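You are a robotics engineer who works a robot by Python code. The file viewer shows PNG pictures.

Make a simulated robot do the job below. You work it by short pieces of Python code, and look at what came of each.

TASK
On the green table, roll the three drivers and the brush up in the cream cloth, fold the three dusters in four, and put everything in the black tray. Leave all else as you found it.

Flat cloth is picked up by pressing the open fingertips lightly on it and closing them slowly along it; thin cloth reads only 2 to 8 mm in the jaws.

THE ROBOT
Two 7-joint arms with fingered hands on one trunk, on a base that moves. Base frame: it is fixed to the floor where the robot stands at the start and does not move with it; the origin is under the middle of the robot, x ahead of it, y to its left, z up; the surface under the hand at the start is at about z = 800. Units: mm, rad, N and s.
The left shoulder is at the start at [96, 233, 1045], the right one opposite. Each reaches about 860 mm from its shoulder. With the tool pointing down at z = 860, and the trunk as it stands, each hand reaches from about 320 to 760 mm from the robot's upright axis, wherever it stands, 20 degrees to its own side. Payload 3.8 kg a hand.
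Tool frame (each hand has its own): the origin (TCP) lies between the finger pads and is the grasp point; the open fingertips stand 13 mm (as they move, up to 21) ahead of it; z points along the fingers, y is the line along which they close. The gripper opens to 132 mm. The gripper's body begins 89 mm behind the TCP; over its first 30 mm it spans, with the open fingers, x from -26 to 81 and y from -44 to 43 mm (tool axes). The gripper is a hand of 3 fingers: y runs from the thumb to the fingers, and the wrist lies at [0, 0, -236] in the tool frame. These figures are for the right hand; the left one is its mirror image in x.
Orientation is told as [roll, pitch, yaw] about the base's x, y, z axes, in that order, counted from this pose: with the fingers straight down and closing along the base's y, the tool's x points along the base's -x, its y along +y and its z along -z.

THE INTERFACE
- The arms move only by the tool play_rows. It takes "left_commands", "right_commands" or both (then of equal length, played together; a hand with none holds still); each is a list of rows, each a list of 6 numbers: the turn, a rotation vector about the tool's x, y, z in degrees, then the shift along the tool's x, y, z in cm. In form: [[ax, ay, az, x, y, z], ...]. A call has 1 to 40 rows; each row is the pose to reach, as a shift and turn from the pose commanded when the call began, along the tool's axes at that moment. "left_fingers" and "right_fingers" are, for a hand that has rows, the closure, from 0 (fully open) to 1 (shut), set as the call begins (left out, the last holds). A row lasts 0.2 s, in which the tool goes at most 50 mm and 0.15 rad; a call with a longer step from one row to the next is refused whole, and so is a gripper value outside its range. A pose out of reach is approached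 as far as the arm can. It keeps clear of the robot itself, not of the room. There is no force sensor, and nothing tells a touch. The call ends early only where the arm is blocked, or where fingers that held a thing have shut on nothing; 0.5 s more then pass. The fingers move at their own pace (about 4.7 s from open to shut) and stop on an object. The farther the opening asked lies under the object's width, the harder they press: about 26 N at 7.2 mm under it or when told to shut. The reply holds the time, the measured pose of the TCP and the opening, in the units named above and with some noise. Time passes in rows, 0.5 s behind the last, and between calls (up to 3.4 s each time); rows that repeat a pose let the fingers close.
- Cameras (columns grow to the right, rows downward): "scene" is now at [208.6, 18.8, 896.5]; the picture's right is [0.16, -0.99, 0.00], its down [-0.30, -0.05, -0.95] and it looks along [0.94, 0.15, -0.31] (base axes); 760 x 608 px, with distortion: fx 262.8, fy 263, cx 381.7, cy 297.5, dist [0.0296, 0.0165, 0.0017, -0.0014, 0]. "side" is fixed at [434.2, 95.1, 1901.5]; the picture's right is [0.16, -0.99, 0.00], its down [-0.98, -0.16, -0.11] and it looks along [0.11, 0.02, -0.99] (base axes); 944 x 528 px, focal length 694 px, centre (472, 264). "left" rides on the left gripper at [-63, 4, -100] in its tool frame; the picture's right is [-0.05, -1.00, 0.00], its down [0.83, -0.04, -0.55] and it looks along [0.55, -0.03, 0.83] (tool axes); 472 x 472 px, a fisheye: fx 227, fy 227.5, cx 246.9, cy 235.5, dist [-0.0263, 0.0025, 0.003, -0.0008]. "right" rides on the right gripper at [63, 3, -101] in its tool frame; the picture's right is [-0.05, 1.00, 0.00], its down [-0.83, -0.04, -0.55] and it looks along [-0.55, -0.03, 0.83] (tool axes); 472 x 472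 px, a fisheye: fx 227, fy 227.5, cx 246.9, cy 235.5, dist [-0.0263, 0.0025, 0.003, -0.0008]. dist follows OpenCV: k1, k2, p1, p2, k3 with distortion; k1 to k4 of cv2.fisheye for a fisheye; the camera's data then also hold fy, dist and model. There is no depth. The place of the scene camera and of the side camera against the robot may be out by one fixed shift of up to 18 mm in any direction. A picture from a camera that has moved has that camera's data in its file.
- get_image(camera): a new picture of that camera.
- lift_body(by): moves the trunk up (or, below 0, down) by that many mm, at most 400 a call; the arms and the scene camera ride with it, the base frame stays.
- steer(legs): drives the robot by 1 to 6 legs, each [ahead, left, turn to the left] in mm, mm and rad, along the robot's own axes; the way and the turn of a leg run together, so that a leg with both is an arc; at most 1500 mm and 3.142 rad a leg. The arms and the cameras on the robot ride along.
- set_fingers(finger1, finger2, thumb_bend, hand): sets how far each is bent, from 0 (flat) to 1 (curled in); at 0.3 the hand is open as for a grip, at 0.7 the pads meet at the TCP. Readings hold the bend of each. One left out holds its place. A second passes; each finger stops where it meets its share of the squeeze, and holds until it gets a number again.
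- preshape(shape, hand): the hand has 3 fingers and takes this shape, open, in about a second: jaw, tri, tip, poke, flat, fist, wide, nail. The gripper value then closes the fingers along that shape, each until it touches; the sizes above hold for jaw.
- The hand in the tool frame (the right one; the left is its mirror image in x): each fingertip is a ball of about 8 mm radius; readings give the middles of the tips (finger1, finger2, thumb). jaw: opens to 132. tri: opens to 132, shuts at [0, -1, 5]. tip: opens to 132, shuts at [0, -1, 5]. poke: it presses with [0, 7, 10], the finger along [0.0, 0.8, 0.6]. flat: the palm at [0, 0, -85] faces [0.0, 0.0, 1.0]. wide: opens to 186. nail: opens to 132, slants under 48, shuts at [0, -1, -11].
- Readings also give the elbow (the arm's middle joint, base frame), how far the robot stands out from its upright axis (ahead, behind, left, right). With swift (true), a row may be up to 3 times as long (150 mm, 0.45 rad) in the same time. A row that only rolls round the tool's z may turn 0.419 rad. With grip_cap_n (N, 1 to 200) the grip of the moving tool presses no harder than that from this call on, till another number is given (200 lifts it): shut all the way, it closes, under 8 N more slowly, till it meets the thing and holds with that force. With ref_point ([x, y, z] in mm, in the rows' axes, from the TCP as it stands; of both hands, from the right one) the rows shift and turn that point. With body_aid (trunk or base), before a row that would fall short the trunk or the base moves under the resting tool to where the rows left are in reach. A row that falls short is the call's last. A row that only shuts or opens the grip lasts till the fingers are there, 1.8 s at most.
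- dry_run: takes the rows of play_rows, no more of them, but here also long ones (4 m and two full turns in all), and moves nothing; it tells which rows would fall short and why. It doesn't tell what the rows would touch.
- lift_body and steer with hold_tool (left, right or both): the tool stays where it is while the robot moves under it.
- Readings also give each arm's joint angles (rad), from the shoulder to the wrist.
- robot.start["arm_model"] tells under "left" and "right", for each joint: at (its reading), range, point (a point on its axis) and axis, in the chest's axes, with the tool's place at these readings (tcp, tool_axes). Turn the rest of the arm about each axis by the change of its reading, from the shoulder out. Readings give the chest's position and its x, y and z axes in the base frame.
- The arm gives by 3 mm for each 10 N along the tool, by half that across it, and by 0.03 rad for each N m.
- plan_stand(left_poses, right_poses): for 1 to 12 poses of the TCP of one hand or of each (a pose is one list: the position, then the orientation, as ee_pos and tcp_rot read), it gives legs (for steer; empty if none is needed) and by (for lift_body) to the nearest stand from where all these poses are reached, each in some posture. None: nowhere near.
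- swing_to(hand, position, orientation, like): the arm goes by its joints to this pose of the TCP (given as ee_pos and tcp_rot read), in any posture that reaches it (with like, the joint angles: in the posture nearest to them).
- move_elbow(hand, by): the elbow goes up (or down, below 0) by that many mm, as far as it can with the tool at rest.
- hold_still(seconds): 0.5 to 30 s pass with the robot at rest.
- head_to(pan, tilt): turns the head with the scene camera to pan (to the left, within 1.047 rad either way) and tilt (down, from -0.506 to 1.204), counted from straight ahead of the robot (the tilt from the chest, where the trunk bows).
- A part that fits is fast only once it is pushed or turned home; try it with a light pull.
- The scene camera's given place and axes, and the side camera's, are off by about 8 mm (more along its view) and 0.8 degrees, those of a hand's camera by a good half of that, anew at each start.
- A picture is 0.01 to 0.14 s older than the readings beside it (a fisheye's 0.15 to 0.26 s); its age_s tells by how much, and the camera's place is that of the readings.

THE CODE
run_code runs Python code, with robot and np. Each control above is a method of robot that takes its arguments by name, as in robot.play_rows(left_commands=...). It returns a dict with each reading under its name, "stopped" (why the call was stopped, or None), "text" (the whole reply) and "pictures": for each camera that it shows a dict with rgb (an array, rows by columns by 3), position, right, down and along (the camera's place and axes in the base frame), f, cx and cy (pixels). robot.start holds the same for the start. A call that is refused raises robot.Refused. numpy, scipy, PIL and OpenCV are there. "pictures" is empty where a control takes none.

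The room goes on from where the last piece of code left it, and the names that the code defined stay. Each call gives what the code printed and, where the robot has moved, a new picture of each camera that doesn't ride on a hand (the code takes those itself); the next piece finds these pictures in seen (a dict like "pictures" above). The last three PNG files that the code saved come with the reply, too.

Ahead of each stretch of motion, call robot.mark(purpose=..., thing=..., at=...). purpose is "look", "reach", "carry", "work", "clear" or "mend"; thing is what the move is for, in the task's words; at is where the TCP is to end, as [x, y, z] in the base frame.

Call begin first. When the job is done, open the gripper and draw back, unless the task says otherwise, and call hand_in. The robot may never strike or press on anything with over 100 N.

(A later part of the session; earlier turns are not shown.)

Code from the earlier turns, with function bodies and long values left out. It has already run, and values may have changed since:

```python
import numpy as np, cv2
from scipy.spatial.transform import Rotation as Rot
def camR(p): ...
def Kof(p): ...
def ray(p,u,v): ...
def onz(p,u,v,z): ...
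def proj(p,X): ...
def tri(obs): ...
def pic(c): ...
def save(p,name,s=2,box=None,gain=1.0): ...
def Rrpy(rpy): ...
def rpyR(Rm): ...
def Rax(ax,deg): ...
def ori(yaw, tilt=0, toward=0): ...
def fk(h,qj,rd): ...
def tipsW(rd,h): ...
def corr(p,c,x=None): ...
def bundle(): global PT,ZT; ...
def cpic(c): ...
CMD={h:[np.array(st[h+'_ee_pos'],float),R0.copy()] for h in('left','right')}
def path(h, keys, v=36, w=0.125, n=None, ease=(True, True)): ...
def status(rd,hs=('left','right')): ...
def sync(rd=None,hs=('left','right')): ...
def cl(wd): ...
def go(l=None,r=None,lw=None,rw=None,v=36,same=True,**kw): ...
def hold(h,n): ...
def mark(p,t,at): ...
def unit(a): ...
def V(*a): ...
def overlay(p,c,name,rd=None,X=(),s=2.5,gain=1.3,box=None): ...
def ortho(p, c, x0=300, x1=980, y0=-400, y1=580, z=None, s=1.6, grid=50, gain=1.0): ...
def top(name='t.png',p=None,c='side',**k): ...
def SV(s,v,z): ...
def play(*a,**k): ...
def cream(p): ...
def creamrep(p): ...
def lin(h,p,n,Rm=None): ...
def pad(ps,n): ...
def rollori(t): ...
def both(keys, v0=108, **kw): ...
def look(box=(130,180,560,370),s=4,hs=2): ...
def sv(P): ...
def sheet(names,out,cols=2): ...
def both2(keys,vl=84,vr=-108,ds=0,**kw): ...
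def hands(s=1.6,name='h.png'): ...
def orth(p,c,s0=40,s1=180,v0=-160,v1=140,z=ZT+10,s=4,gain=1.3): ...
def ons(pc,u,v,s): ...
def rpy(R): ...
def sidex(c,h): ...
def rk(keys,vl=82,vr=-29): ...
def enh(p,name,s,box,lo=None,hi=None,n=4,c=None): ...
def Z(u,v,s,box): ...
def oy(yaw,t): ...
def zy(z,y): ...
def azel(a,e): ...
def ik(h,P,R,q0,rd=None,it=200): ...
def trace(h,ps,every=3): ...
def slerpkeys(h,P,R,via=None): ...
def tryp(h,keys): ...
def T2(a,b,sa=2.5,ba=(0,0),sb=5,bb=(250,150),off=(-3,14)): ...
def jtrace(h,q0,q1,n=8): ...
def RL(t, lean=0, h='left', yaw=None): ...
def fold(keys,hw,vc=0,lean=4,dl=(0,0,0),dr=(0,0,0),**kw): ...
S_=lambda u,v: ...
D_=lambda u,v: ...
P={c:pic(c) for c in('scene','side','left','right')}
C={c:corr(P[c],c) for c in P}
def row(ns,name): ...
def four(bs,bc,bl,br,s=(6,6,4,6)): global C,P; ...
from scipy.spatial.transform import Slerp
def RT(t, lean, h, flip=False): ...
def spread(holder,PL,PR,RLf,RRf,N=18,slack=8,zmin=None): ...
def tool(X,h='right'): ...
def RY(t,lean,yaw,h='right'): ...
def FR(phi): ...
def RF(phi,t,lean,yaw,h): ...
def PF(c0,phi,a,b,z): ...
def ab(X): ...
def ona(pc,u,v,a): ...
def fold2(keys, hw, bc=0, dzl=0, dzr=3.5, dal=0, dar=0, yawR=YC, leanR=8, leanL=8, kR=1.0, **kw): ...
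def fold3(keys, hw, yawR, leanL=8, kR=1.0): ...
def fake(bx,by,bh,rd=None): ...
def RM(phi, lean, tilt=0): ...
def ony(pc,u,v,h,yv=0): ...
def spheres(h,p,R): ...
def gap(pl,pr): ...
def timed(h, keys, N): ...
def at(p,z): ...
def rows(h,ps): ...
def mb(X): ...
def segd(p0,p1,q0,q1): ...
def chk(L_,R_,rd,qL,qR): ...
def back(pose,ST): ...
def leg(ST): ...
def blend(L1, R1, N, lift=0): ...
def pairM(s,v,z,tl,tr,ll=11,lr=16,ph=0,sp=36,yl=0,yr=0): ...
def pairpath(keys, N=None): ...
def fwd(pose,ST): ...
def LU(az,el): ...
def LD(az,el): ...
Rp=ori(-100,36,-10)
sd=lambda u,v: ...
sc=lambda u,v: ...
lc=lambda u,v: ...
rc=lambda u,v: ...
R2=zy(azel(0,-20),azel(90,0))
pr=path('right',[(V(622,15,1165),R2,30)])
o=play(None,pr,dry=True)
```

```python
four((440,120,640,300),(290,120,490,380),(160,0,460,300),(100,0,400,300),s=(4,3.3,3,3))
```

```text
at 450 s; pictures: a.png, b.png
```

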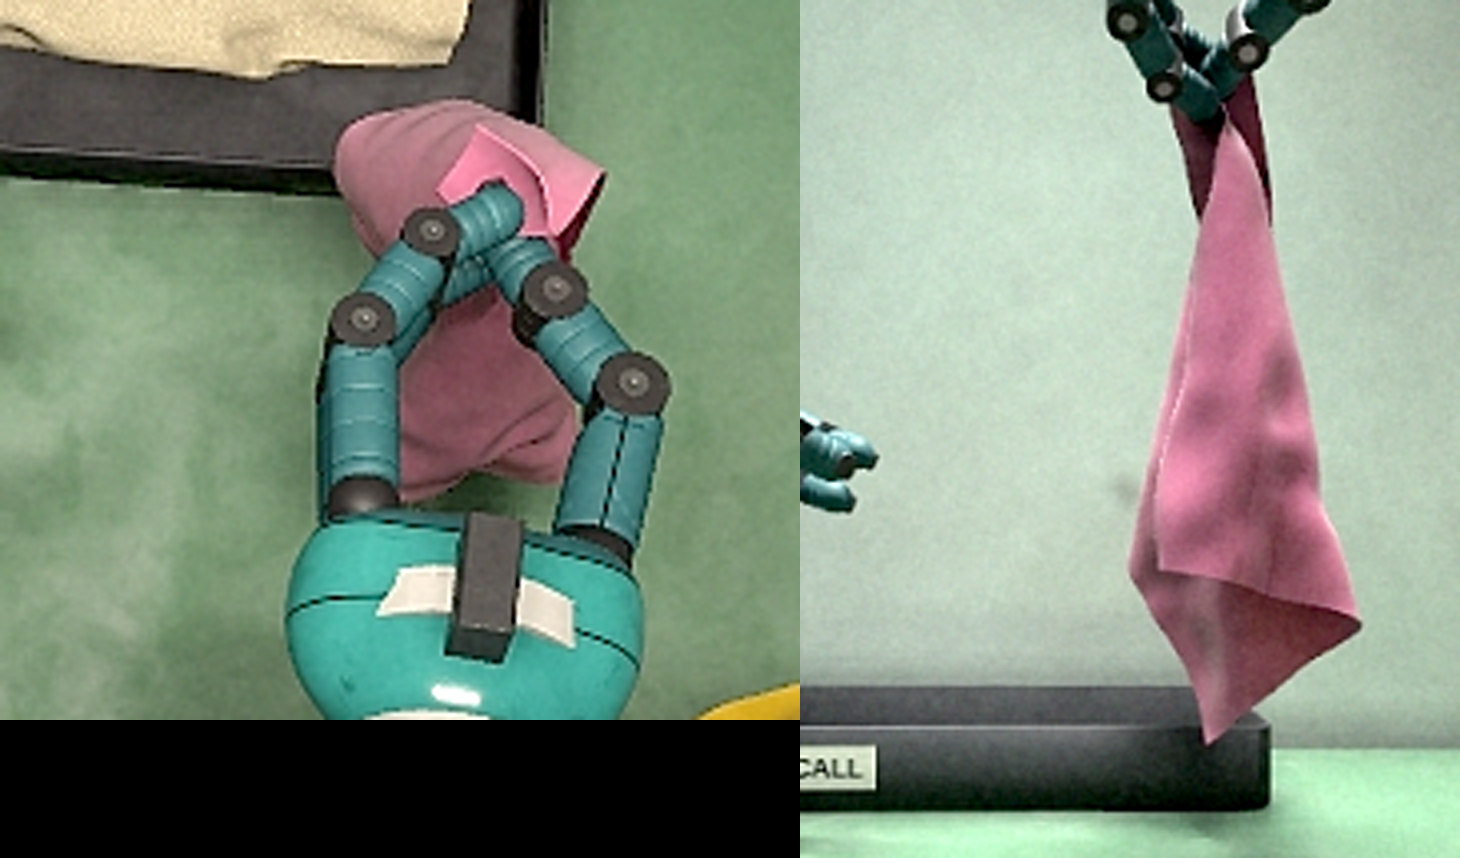

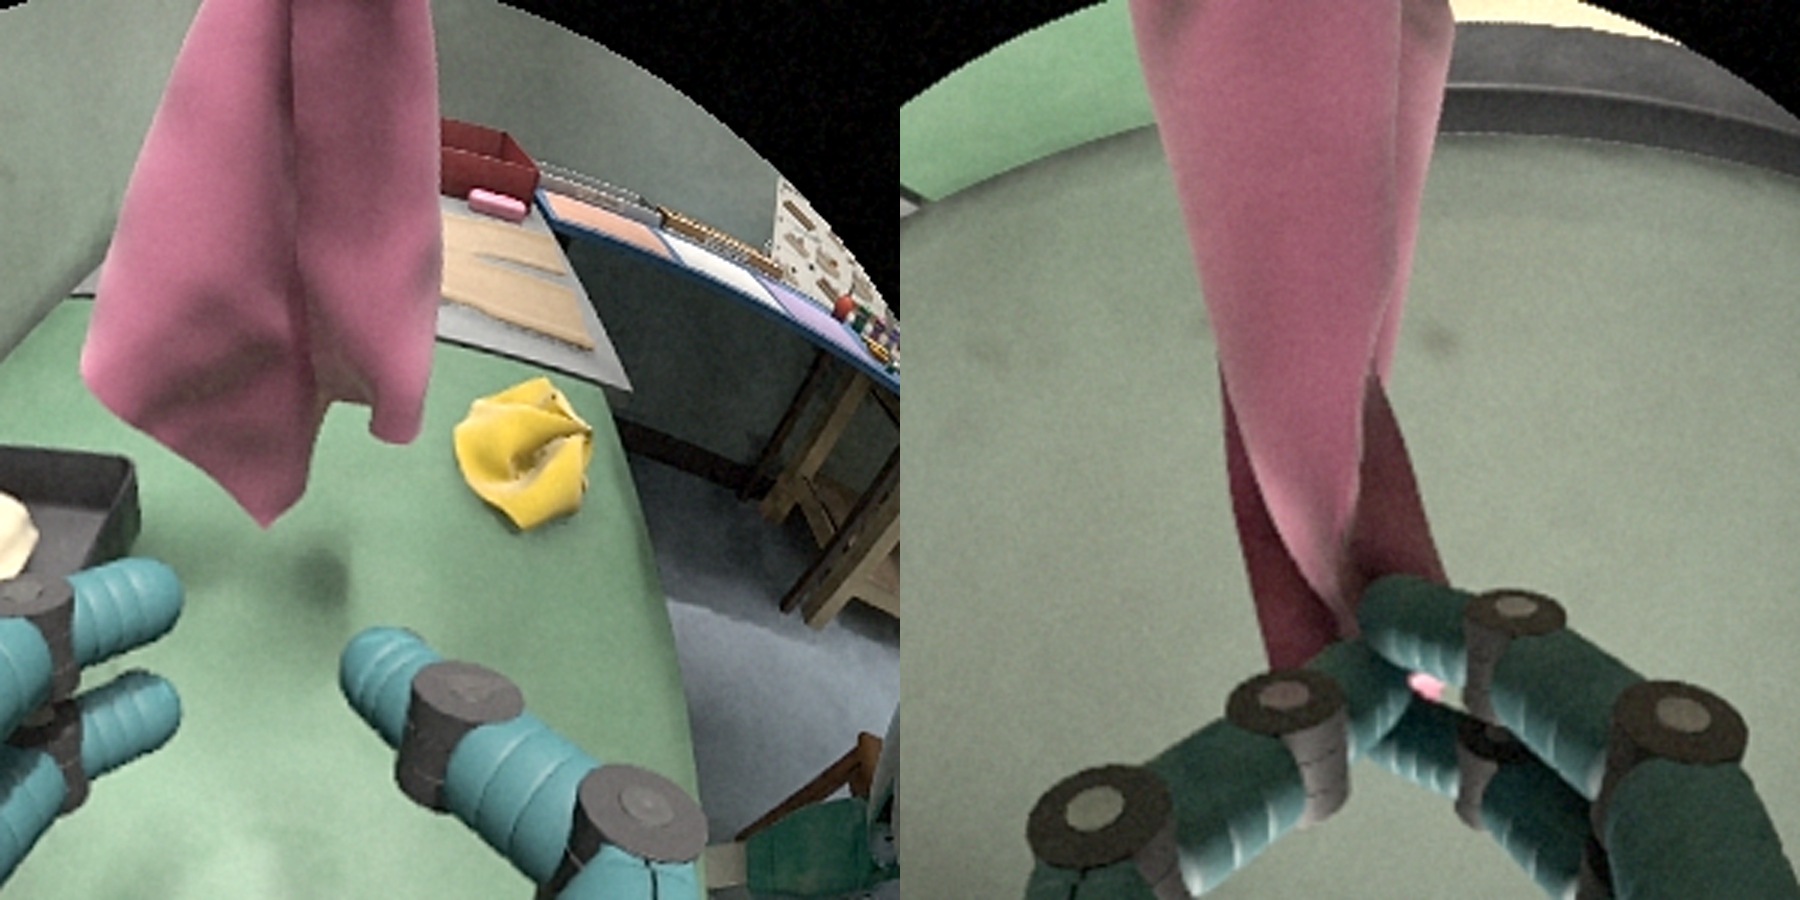

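```python
enh(P['scene'],'a.png',10,(380,240,470,350),c='scene',n=8)
enh(P['left'],'b.png',10,(230,70,325,180),c='left',n=8)
enh(P['side'],'c.png',12,(525,190,600,260),c='side',n=8)
lc=lambda u,v:(C['left'],*Z(u,v,3,(160,0)))
for l_ in((325,400),(370,405),(370,430),(400,442),(420,430)):
    X,r=tri([sc(1163,570),lc(*l_)]);print(l_,np.round(X),round(r[0],1),'side',np.round(proj(C['side'],X)[0]-(2,1.2)))
    X,r=tri([sc(1362,625),lc(*l_)]);print('   fold',np.round(X),round(r[0],1),'side',np.round(proj(C['side'],X)[0]-(2,1.2)))
```

```text
(325, 400) [618.  35. 946.] 2.7 side [530. 215.]
   fold [629. -47. 910.] 10.7 side [584. 221.]
(370, 405) [602.  34. 947.] 3.8 side [528. 227.]
   fold [607. -44. 913.] 8.5 side [580. 236.]
(370, 430) [600.  36. 943.] 0.8 side [526. 228.]
   fold [603. -40. 909.] 14.5 side [577. 238.]
(400, 442) [588.  36. 942.] 1.5 side [525. 236.]
   fold [588. -36. 909.] 14.9 side [573. 248.]
(420, 430) [582.  34. 945.] 1.6 side [526. 241.]
   fold [580. -37. 913.] 10.5 side [573. 253.]
at 450 s; pictures: a.png, b.png, c.png
```

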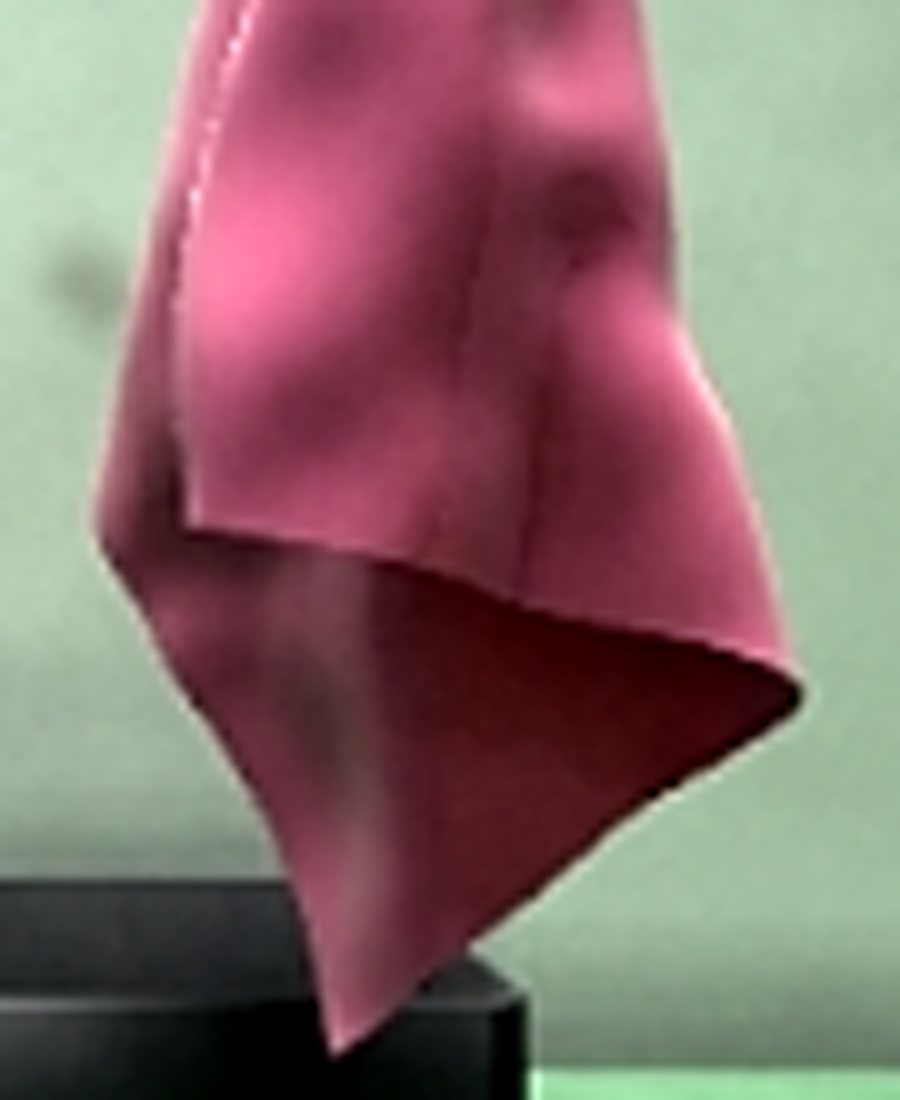

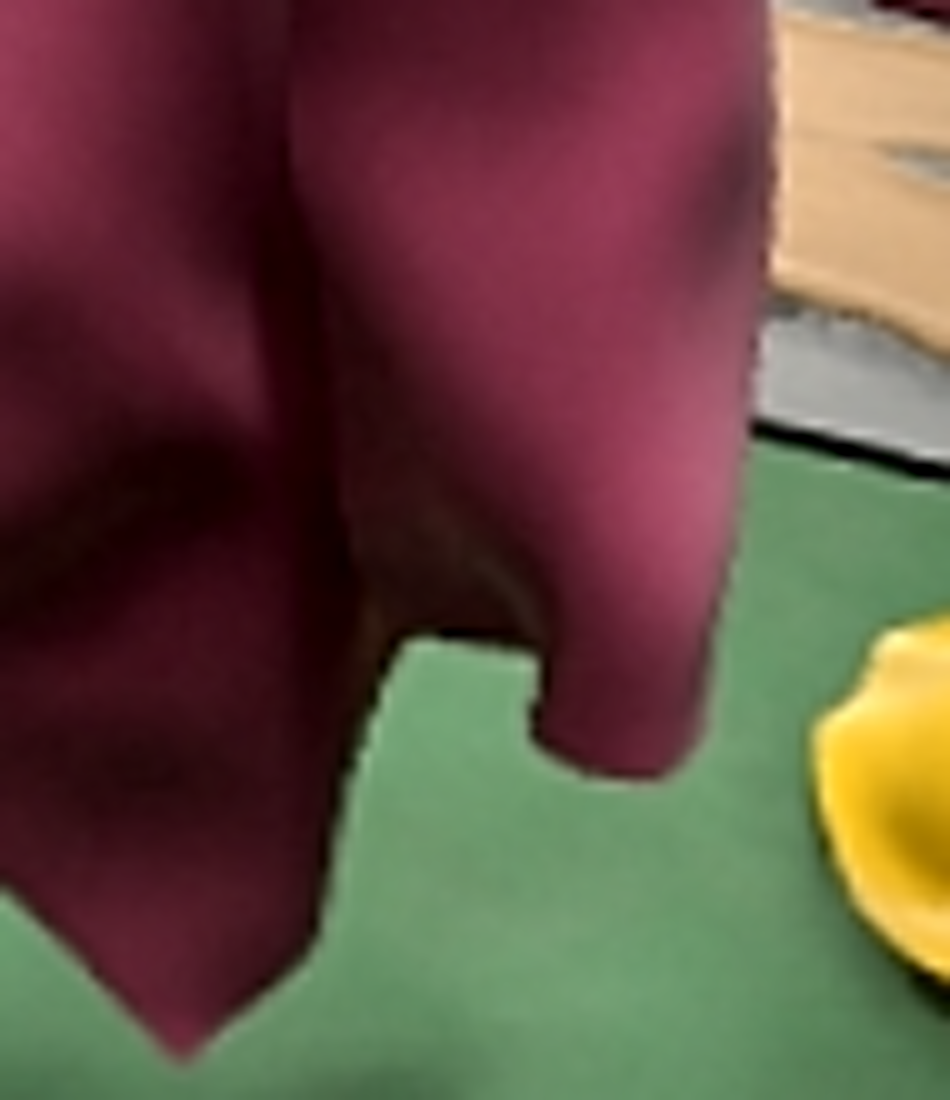

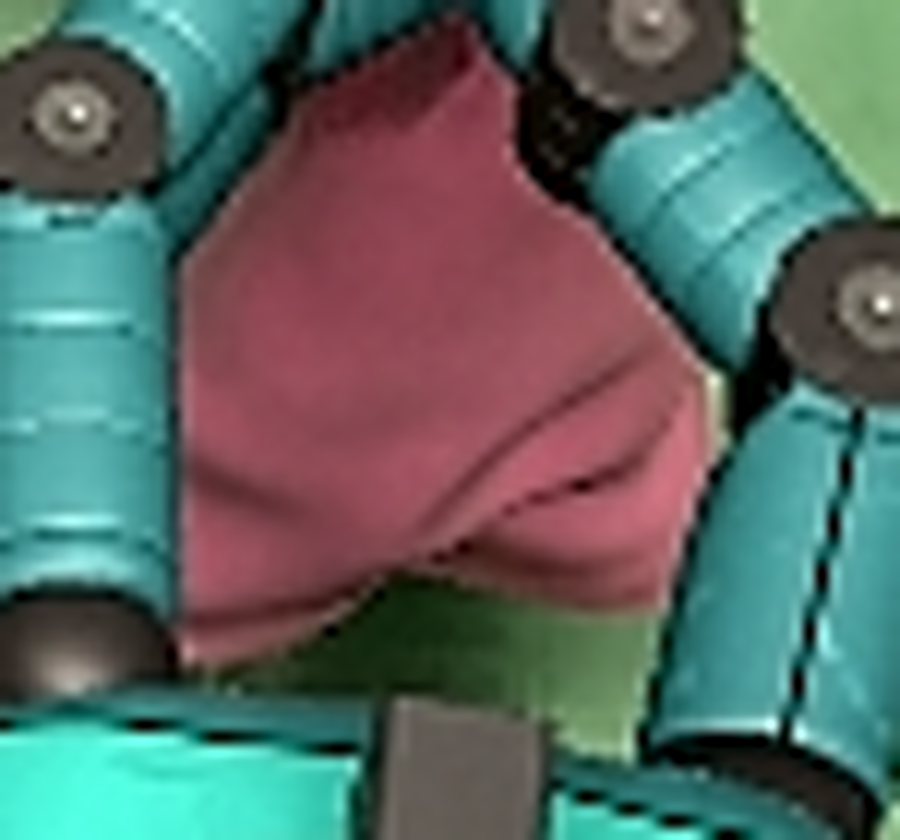

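```python
pL,RL0=CMD['left'];Rg=LD(-74,-16);pre=V(593,74,962)
N=24;pl=[]
for i in range(1,N+1):
    u=i/N;e=0.75*u+0.25*(3*u*u-2*u**3);f=u**1.6*(1.6-0.6*u)
    Rb=Slerp([0,1],Rot.from_matrix([RL0,LU(-74,-16)]))(e).as_matrix()
    pl.append((pL+(pre-pL)*min(f,1),Rb@Rax([0,0,1],-180*e)))
print(np.abs(pl[-1][1]-Rg).max(),max(Rot.from_matrix(b[1]@a[1].T).magnitude() for a,b in zip(pl,pl[1:])));trace('left',pl,4)
o=play(pl,None,dry=True)
if 'every row' in o['text']:
    mark('reach','pink duster',V(582,23,958));play(pl,None,lw=36)
    four((470,150,610,290),(340,210,480,360),(130,60,380,310),(100,0,400,300),s=(5.5,5.5,3.6,3))
```

```text
2.220446049250313e-16 0.14762022380638967
3 [1.54, 1.29, -0.73, 1.65, -0.81, 0.93, -2.01] 0.0 elbow [ 288.  522. 1013.] wrist [ 543.  380. 1078.]
7 [1.59, 1.31, -0.84, 1.69, -0.74, 0.84, -1.52] 0.0 elbow [ 289.  521. 1023.] wrist [ 541.  366. 1069.]
11 [1.67, 1.32, -0.98, 1.72, -0.66, 0.73, -0.99] 0.0 elbow [ 293.  518. 1034.] wrist [ 538.  348. 1058.]
15 [1.75, 1.32, -1.12, 1.76, -0.55, 0.62, -0.49] 0.0 elbow [ 300.  513. 1046.] wrist [ 535.  329. 1047.]
19 [1.83, 1.3, -1.26, 1.78, -0.43, 0.52, -0.05] 0.0 elbow [ 308.  506. 1057.] wrist [ 533.  310. 1036.]
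23 [1.9, 1.28, -1.37, 1.8, -0.3, 0.44, 0.28] 0.0 elbow [ 316.  498. 1065.] wrist [ 530.  292. 1027.]
every row is in reach
left fingertips at the last pose, as now bent (base frame): [[573.0, 66.0, 949.0], [574.0, 60.0, 972.0], [616.0, 77.0, 961.0]]
left [592.9, 74.0, 961.5] err [-0.1  0.  -0.5] [0.  0.1 0. ] w 35.2 tips [[-11.3, 26.5, 6.1], [11.7, 26.8, 4.8], [-0.5, -26.8, 4.5]] q [1.93, 1.28, -1.4, 1.8, -0.27, 0.44, 0.26]
at 456 s; pictures: scene, side, a.png, b.png
```

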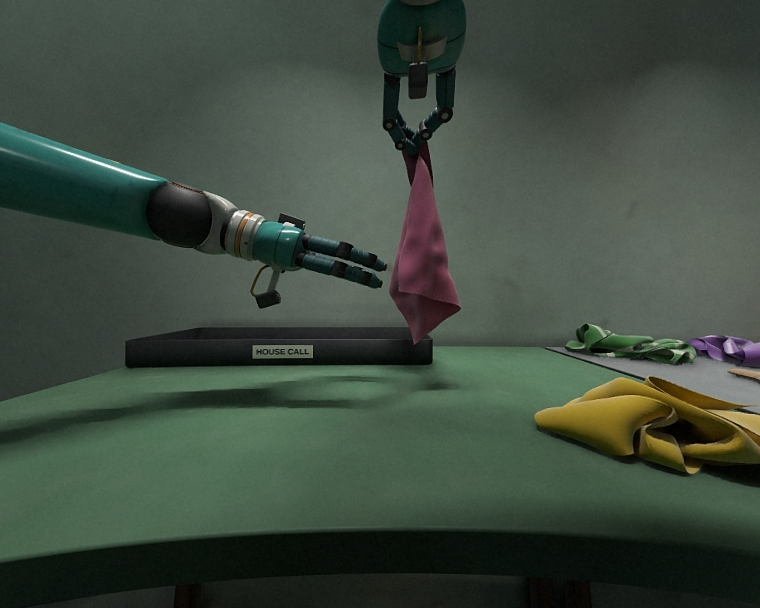

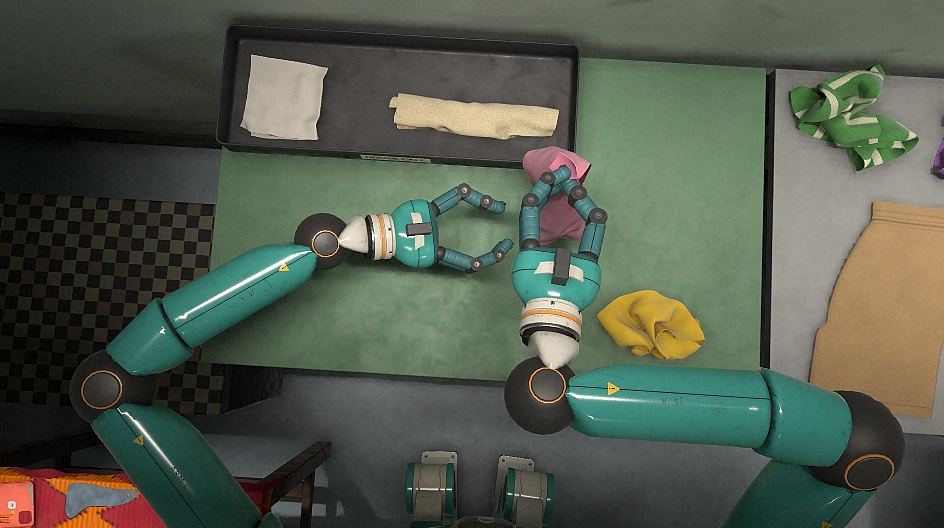

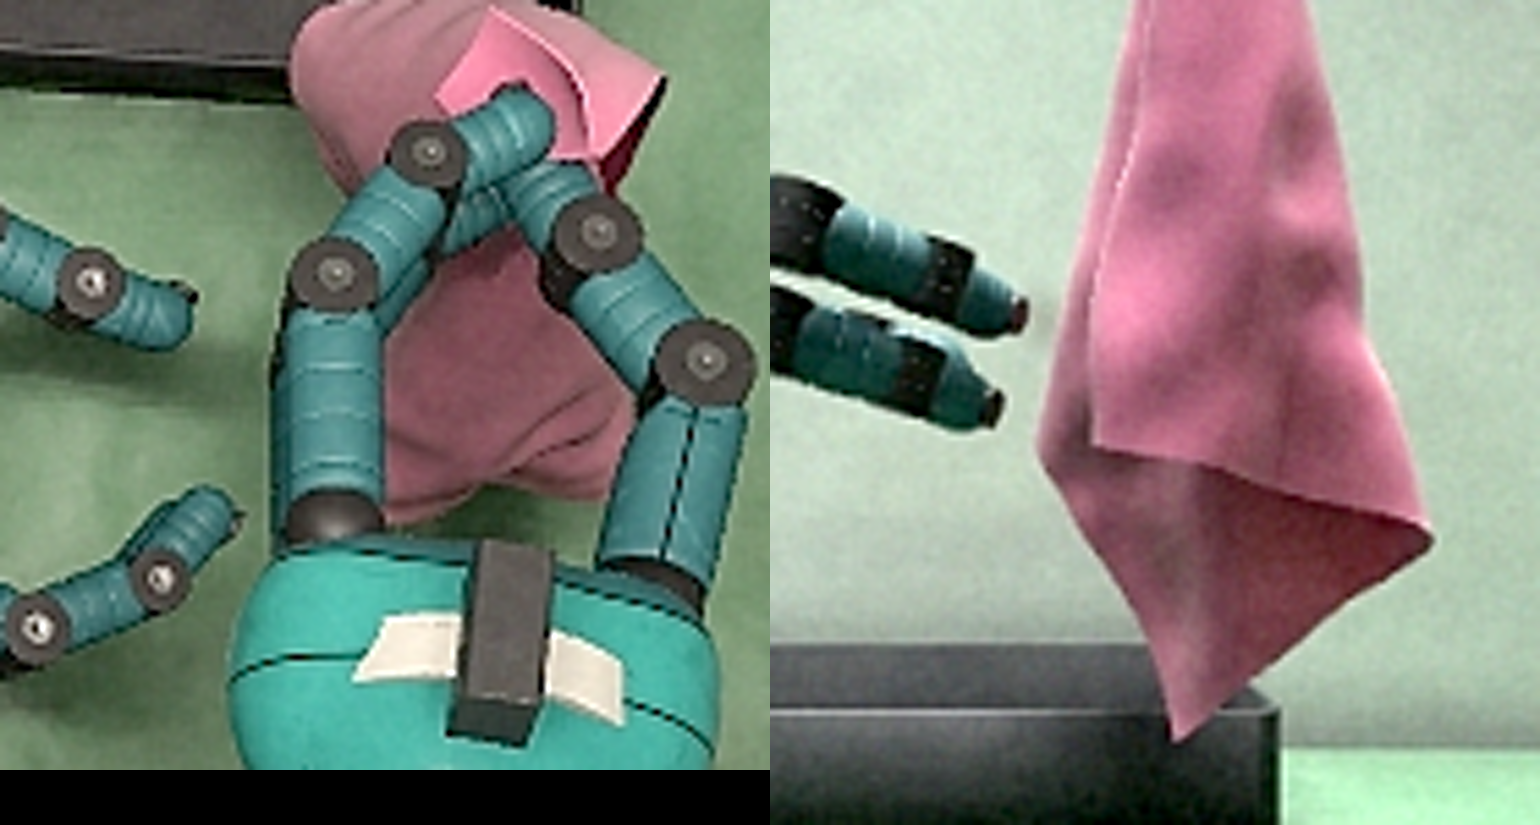

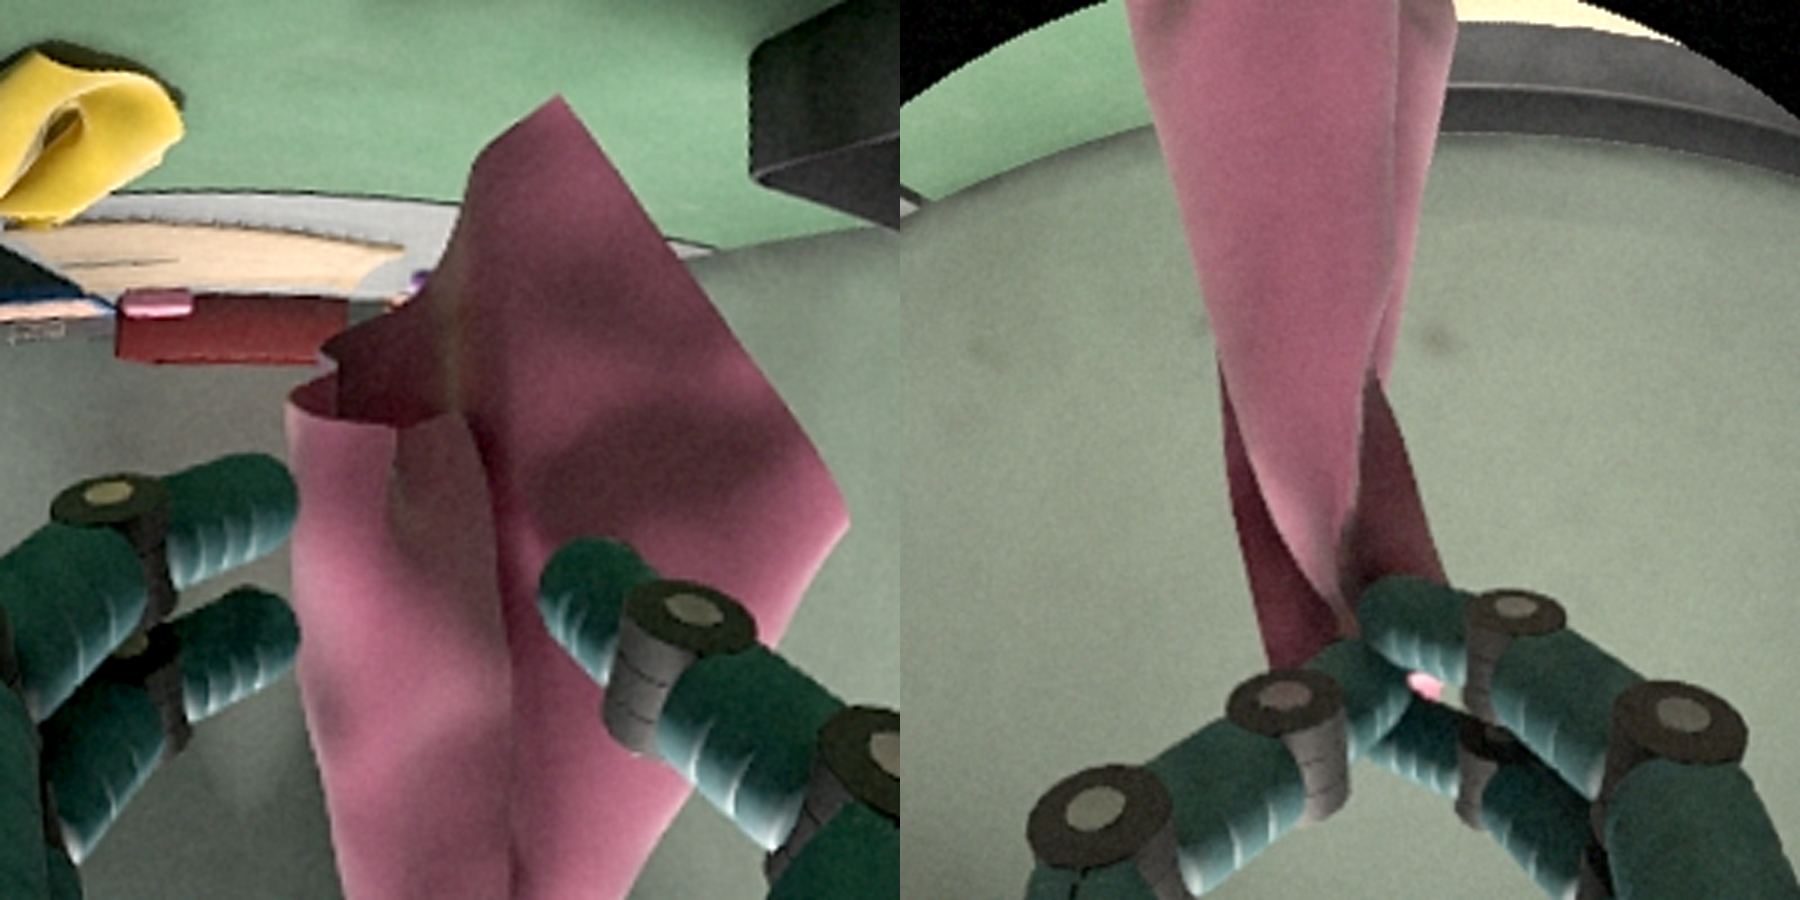

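```python
R440=Rax([1,0,0],-6)@Rp@Rax([0,0,1],-172)
pr=path('right',[(V(615,25,1160),R440,30)]);N=len(pr)
pl=timed('left',[(5,V(603,135,972),LD(-77,-16)),(N,V(615,165,980),LD(-80,-16))],N)
o=play(pl,pr,dry=True)
if 'every row' in o['text']:
    mark('mend','pink duster',V(615,25,1160));play(pl,pr,lw=26)
```

```text
every row is in reach
left fingertips at the last pose, as now bent (base frame): [[590.0, 158.0, 967.0], [591.0, 153.0, 990.0], [642.0, 166.0, 979.0]]
right fingertips at the last pose, as now bent (base frame): [[610.0, 14.0, 1152.0], [617.0, 37.0, 1153.0], [618.0, 24.0, 1159.0]]
left [614.9, 164.5, 980.2] err [-0.1 -0.5  0.2] [-0.  -0.1 -0.2] w 25.2 tips [[-12.2, 19.7, 4.7], [11.5, 21.4, 5.4], [-0.4, -22.0, 3.6]] q [1.86, 1.33, -1.29, 1.5, -0.21, 0.89, 0.14]
right [615.0, 25.0, 1159.9] err [-0.   0.  -0.1] [-0.1  0.3 -0.1] w 0.0 tips [[12.0, 5.1, 5.8], [-11.5, 4.7, 4.7], [-0.8, -2.1, 2.6]] q [2.74, 0.72, -1.44, 1.31, 1.53, -1.83, -1.7]
at 459 s; pictures: scene, side
```

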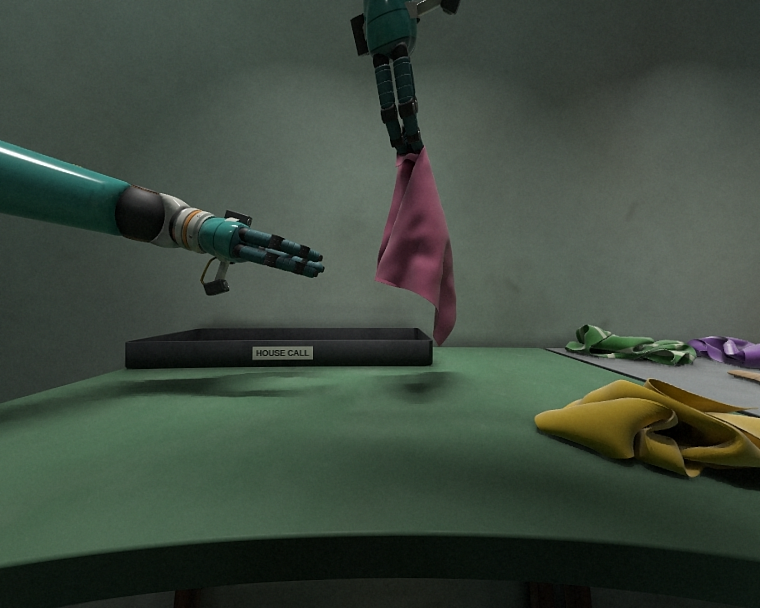

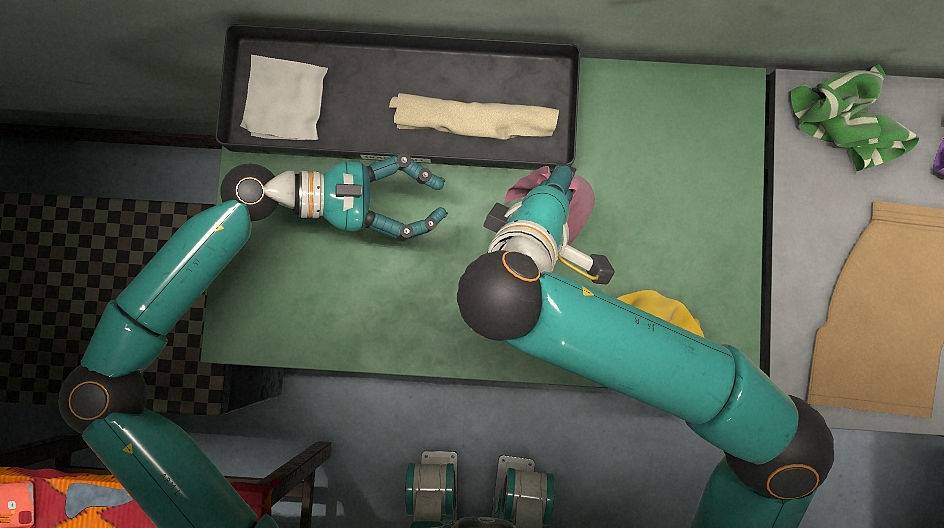

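```python
four((440,120,640,300),(290,120,490,380),(130,40,380,290),(150,60,420,330),s=(4,3.3,3.6,3.3))
```

```text
at 462 s; pictures: a.png, b.png
```

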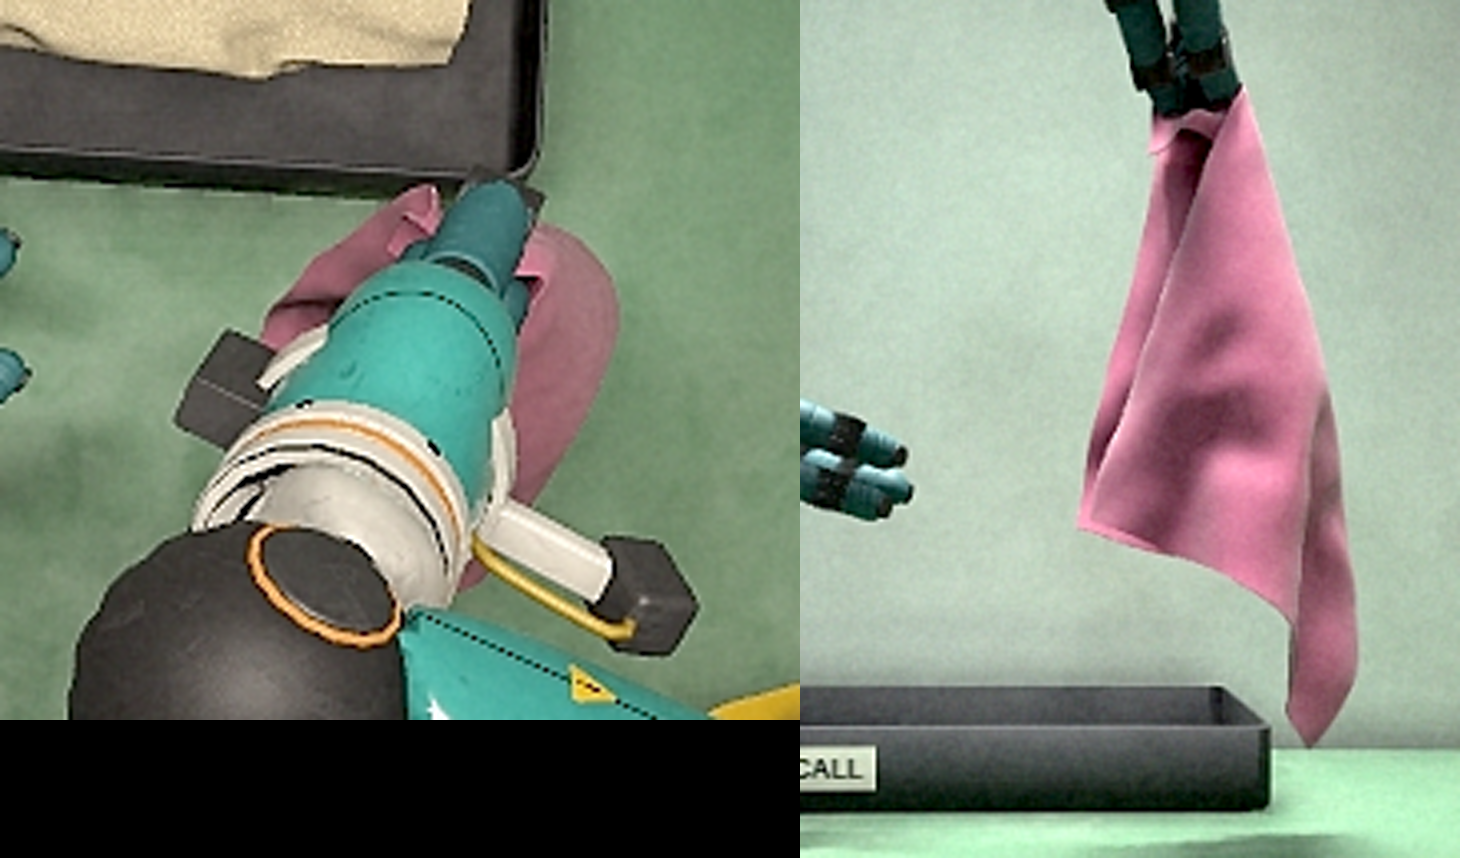

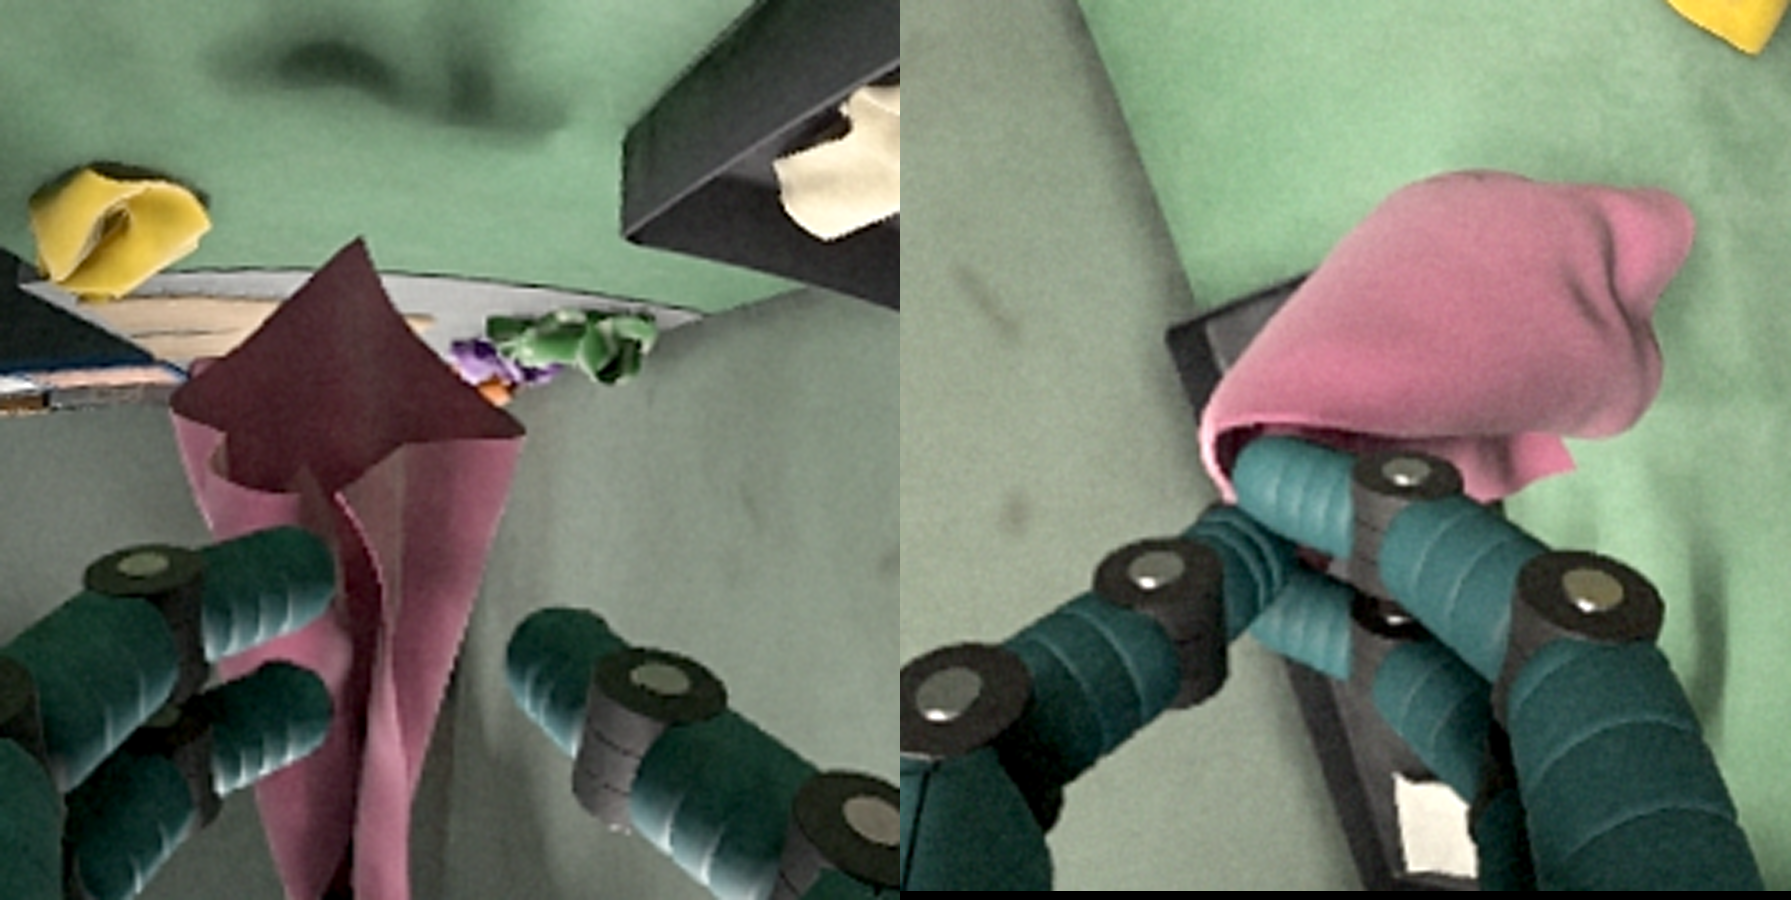

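```python
R3=Rax([1,0,0],13)@CMD['right'][1]
pr=timed('right',[(5,V(615,22,1160),R3)],5);pl=timed('left',[(5,V(618,148,980),LD(-80,-16))],5)
play(pl,pr)
```

```text
left [618.4, 147.6, 980.2] err [ 0.4 -0.4  0.2] [ 0.1 -0.  -0.2] w 25.2 tips [[-12.2, 19.7, 4.7], [11.5, 21.4, 5.4], [-0.4, -22.0, 3.6]] q [1.87, 1.3, -1.3, 1.51, -0.22, 0.86, 0.16]
right [614.6, 22.4, 1160.2] err [-0.4  0.4  0.2] [-0.1  0.1 -0. ] w 0.0 tips [[12.0, 5.1, 5.8], [-11.5, 4.7, 4.7], [-0.8, -2.1, 2.6]] q [2.68, 0.85, -1.35, 1.42, 1.56, -1.71, -1.57]
at 465 s; pictures: scene, side
```

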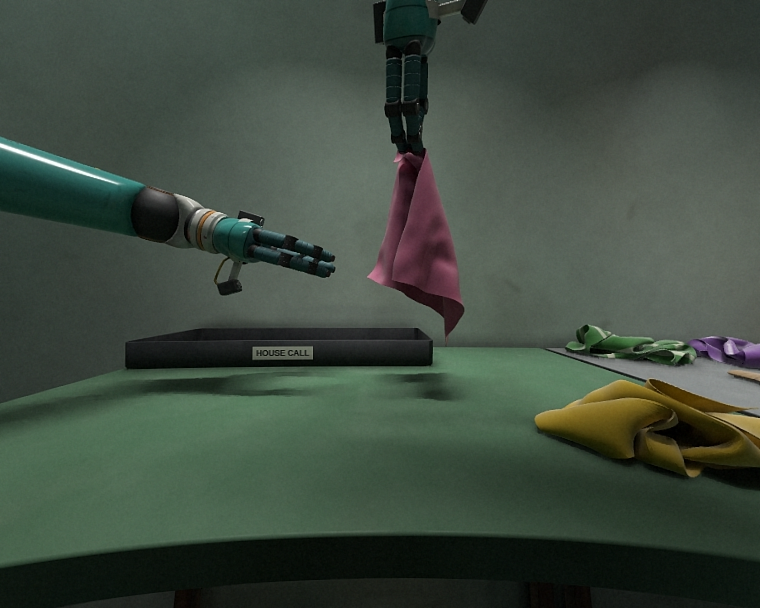

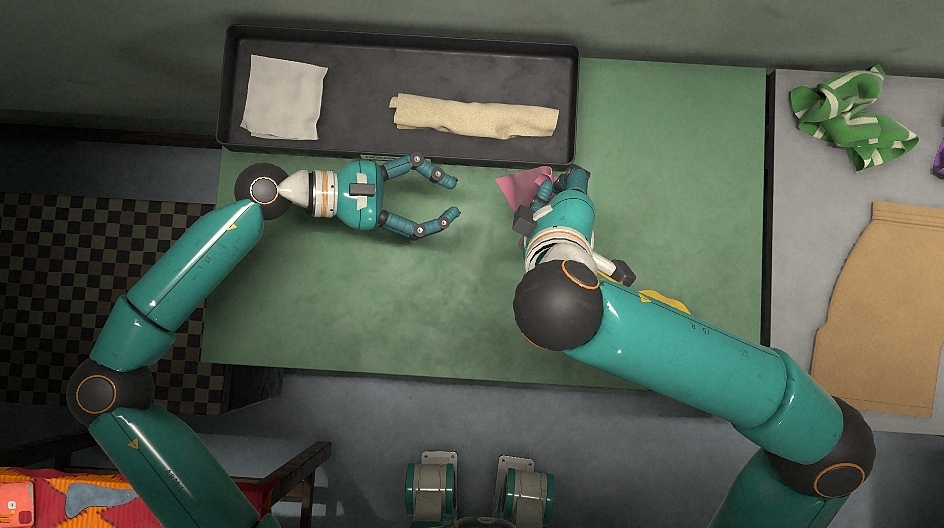

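```python
four((420,120,620,300),(290,120,490,380),(130,40,380,290),(150,60,420,330),s=(4,3.3,3.6,3.3))
```

```text
at 468 s; pictures: a.png, b.png
```

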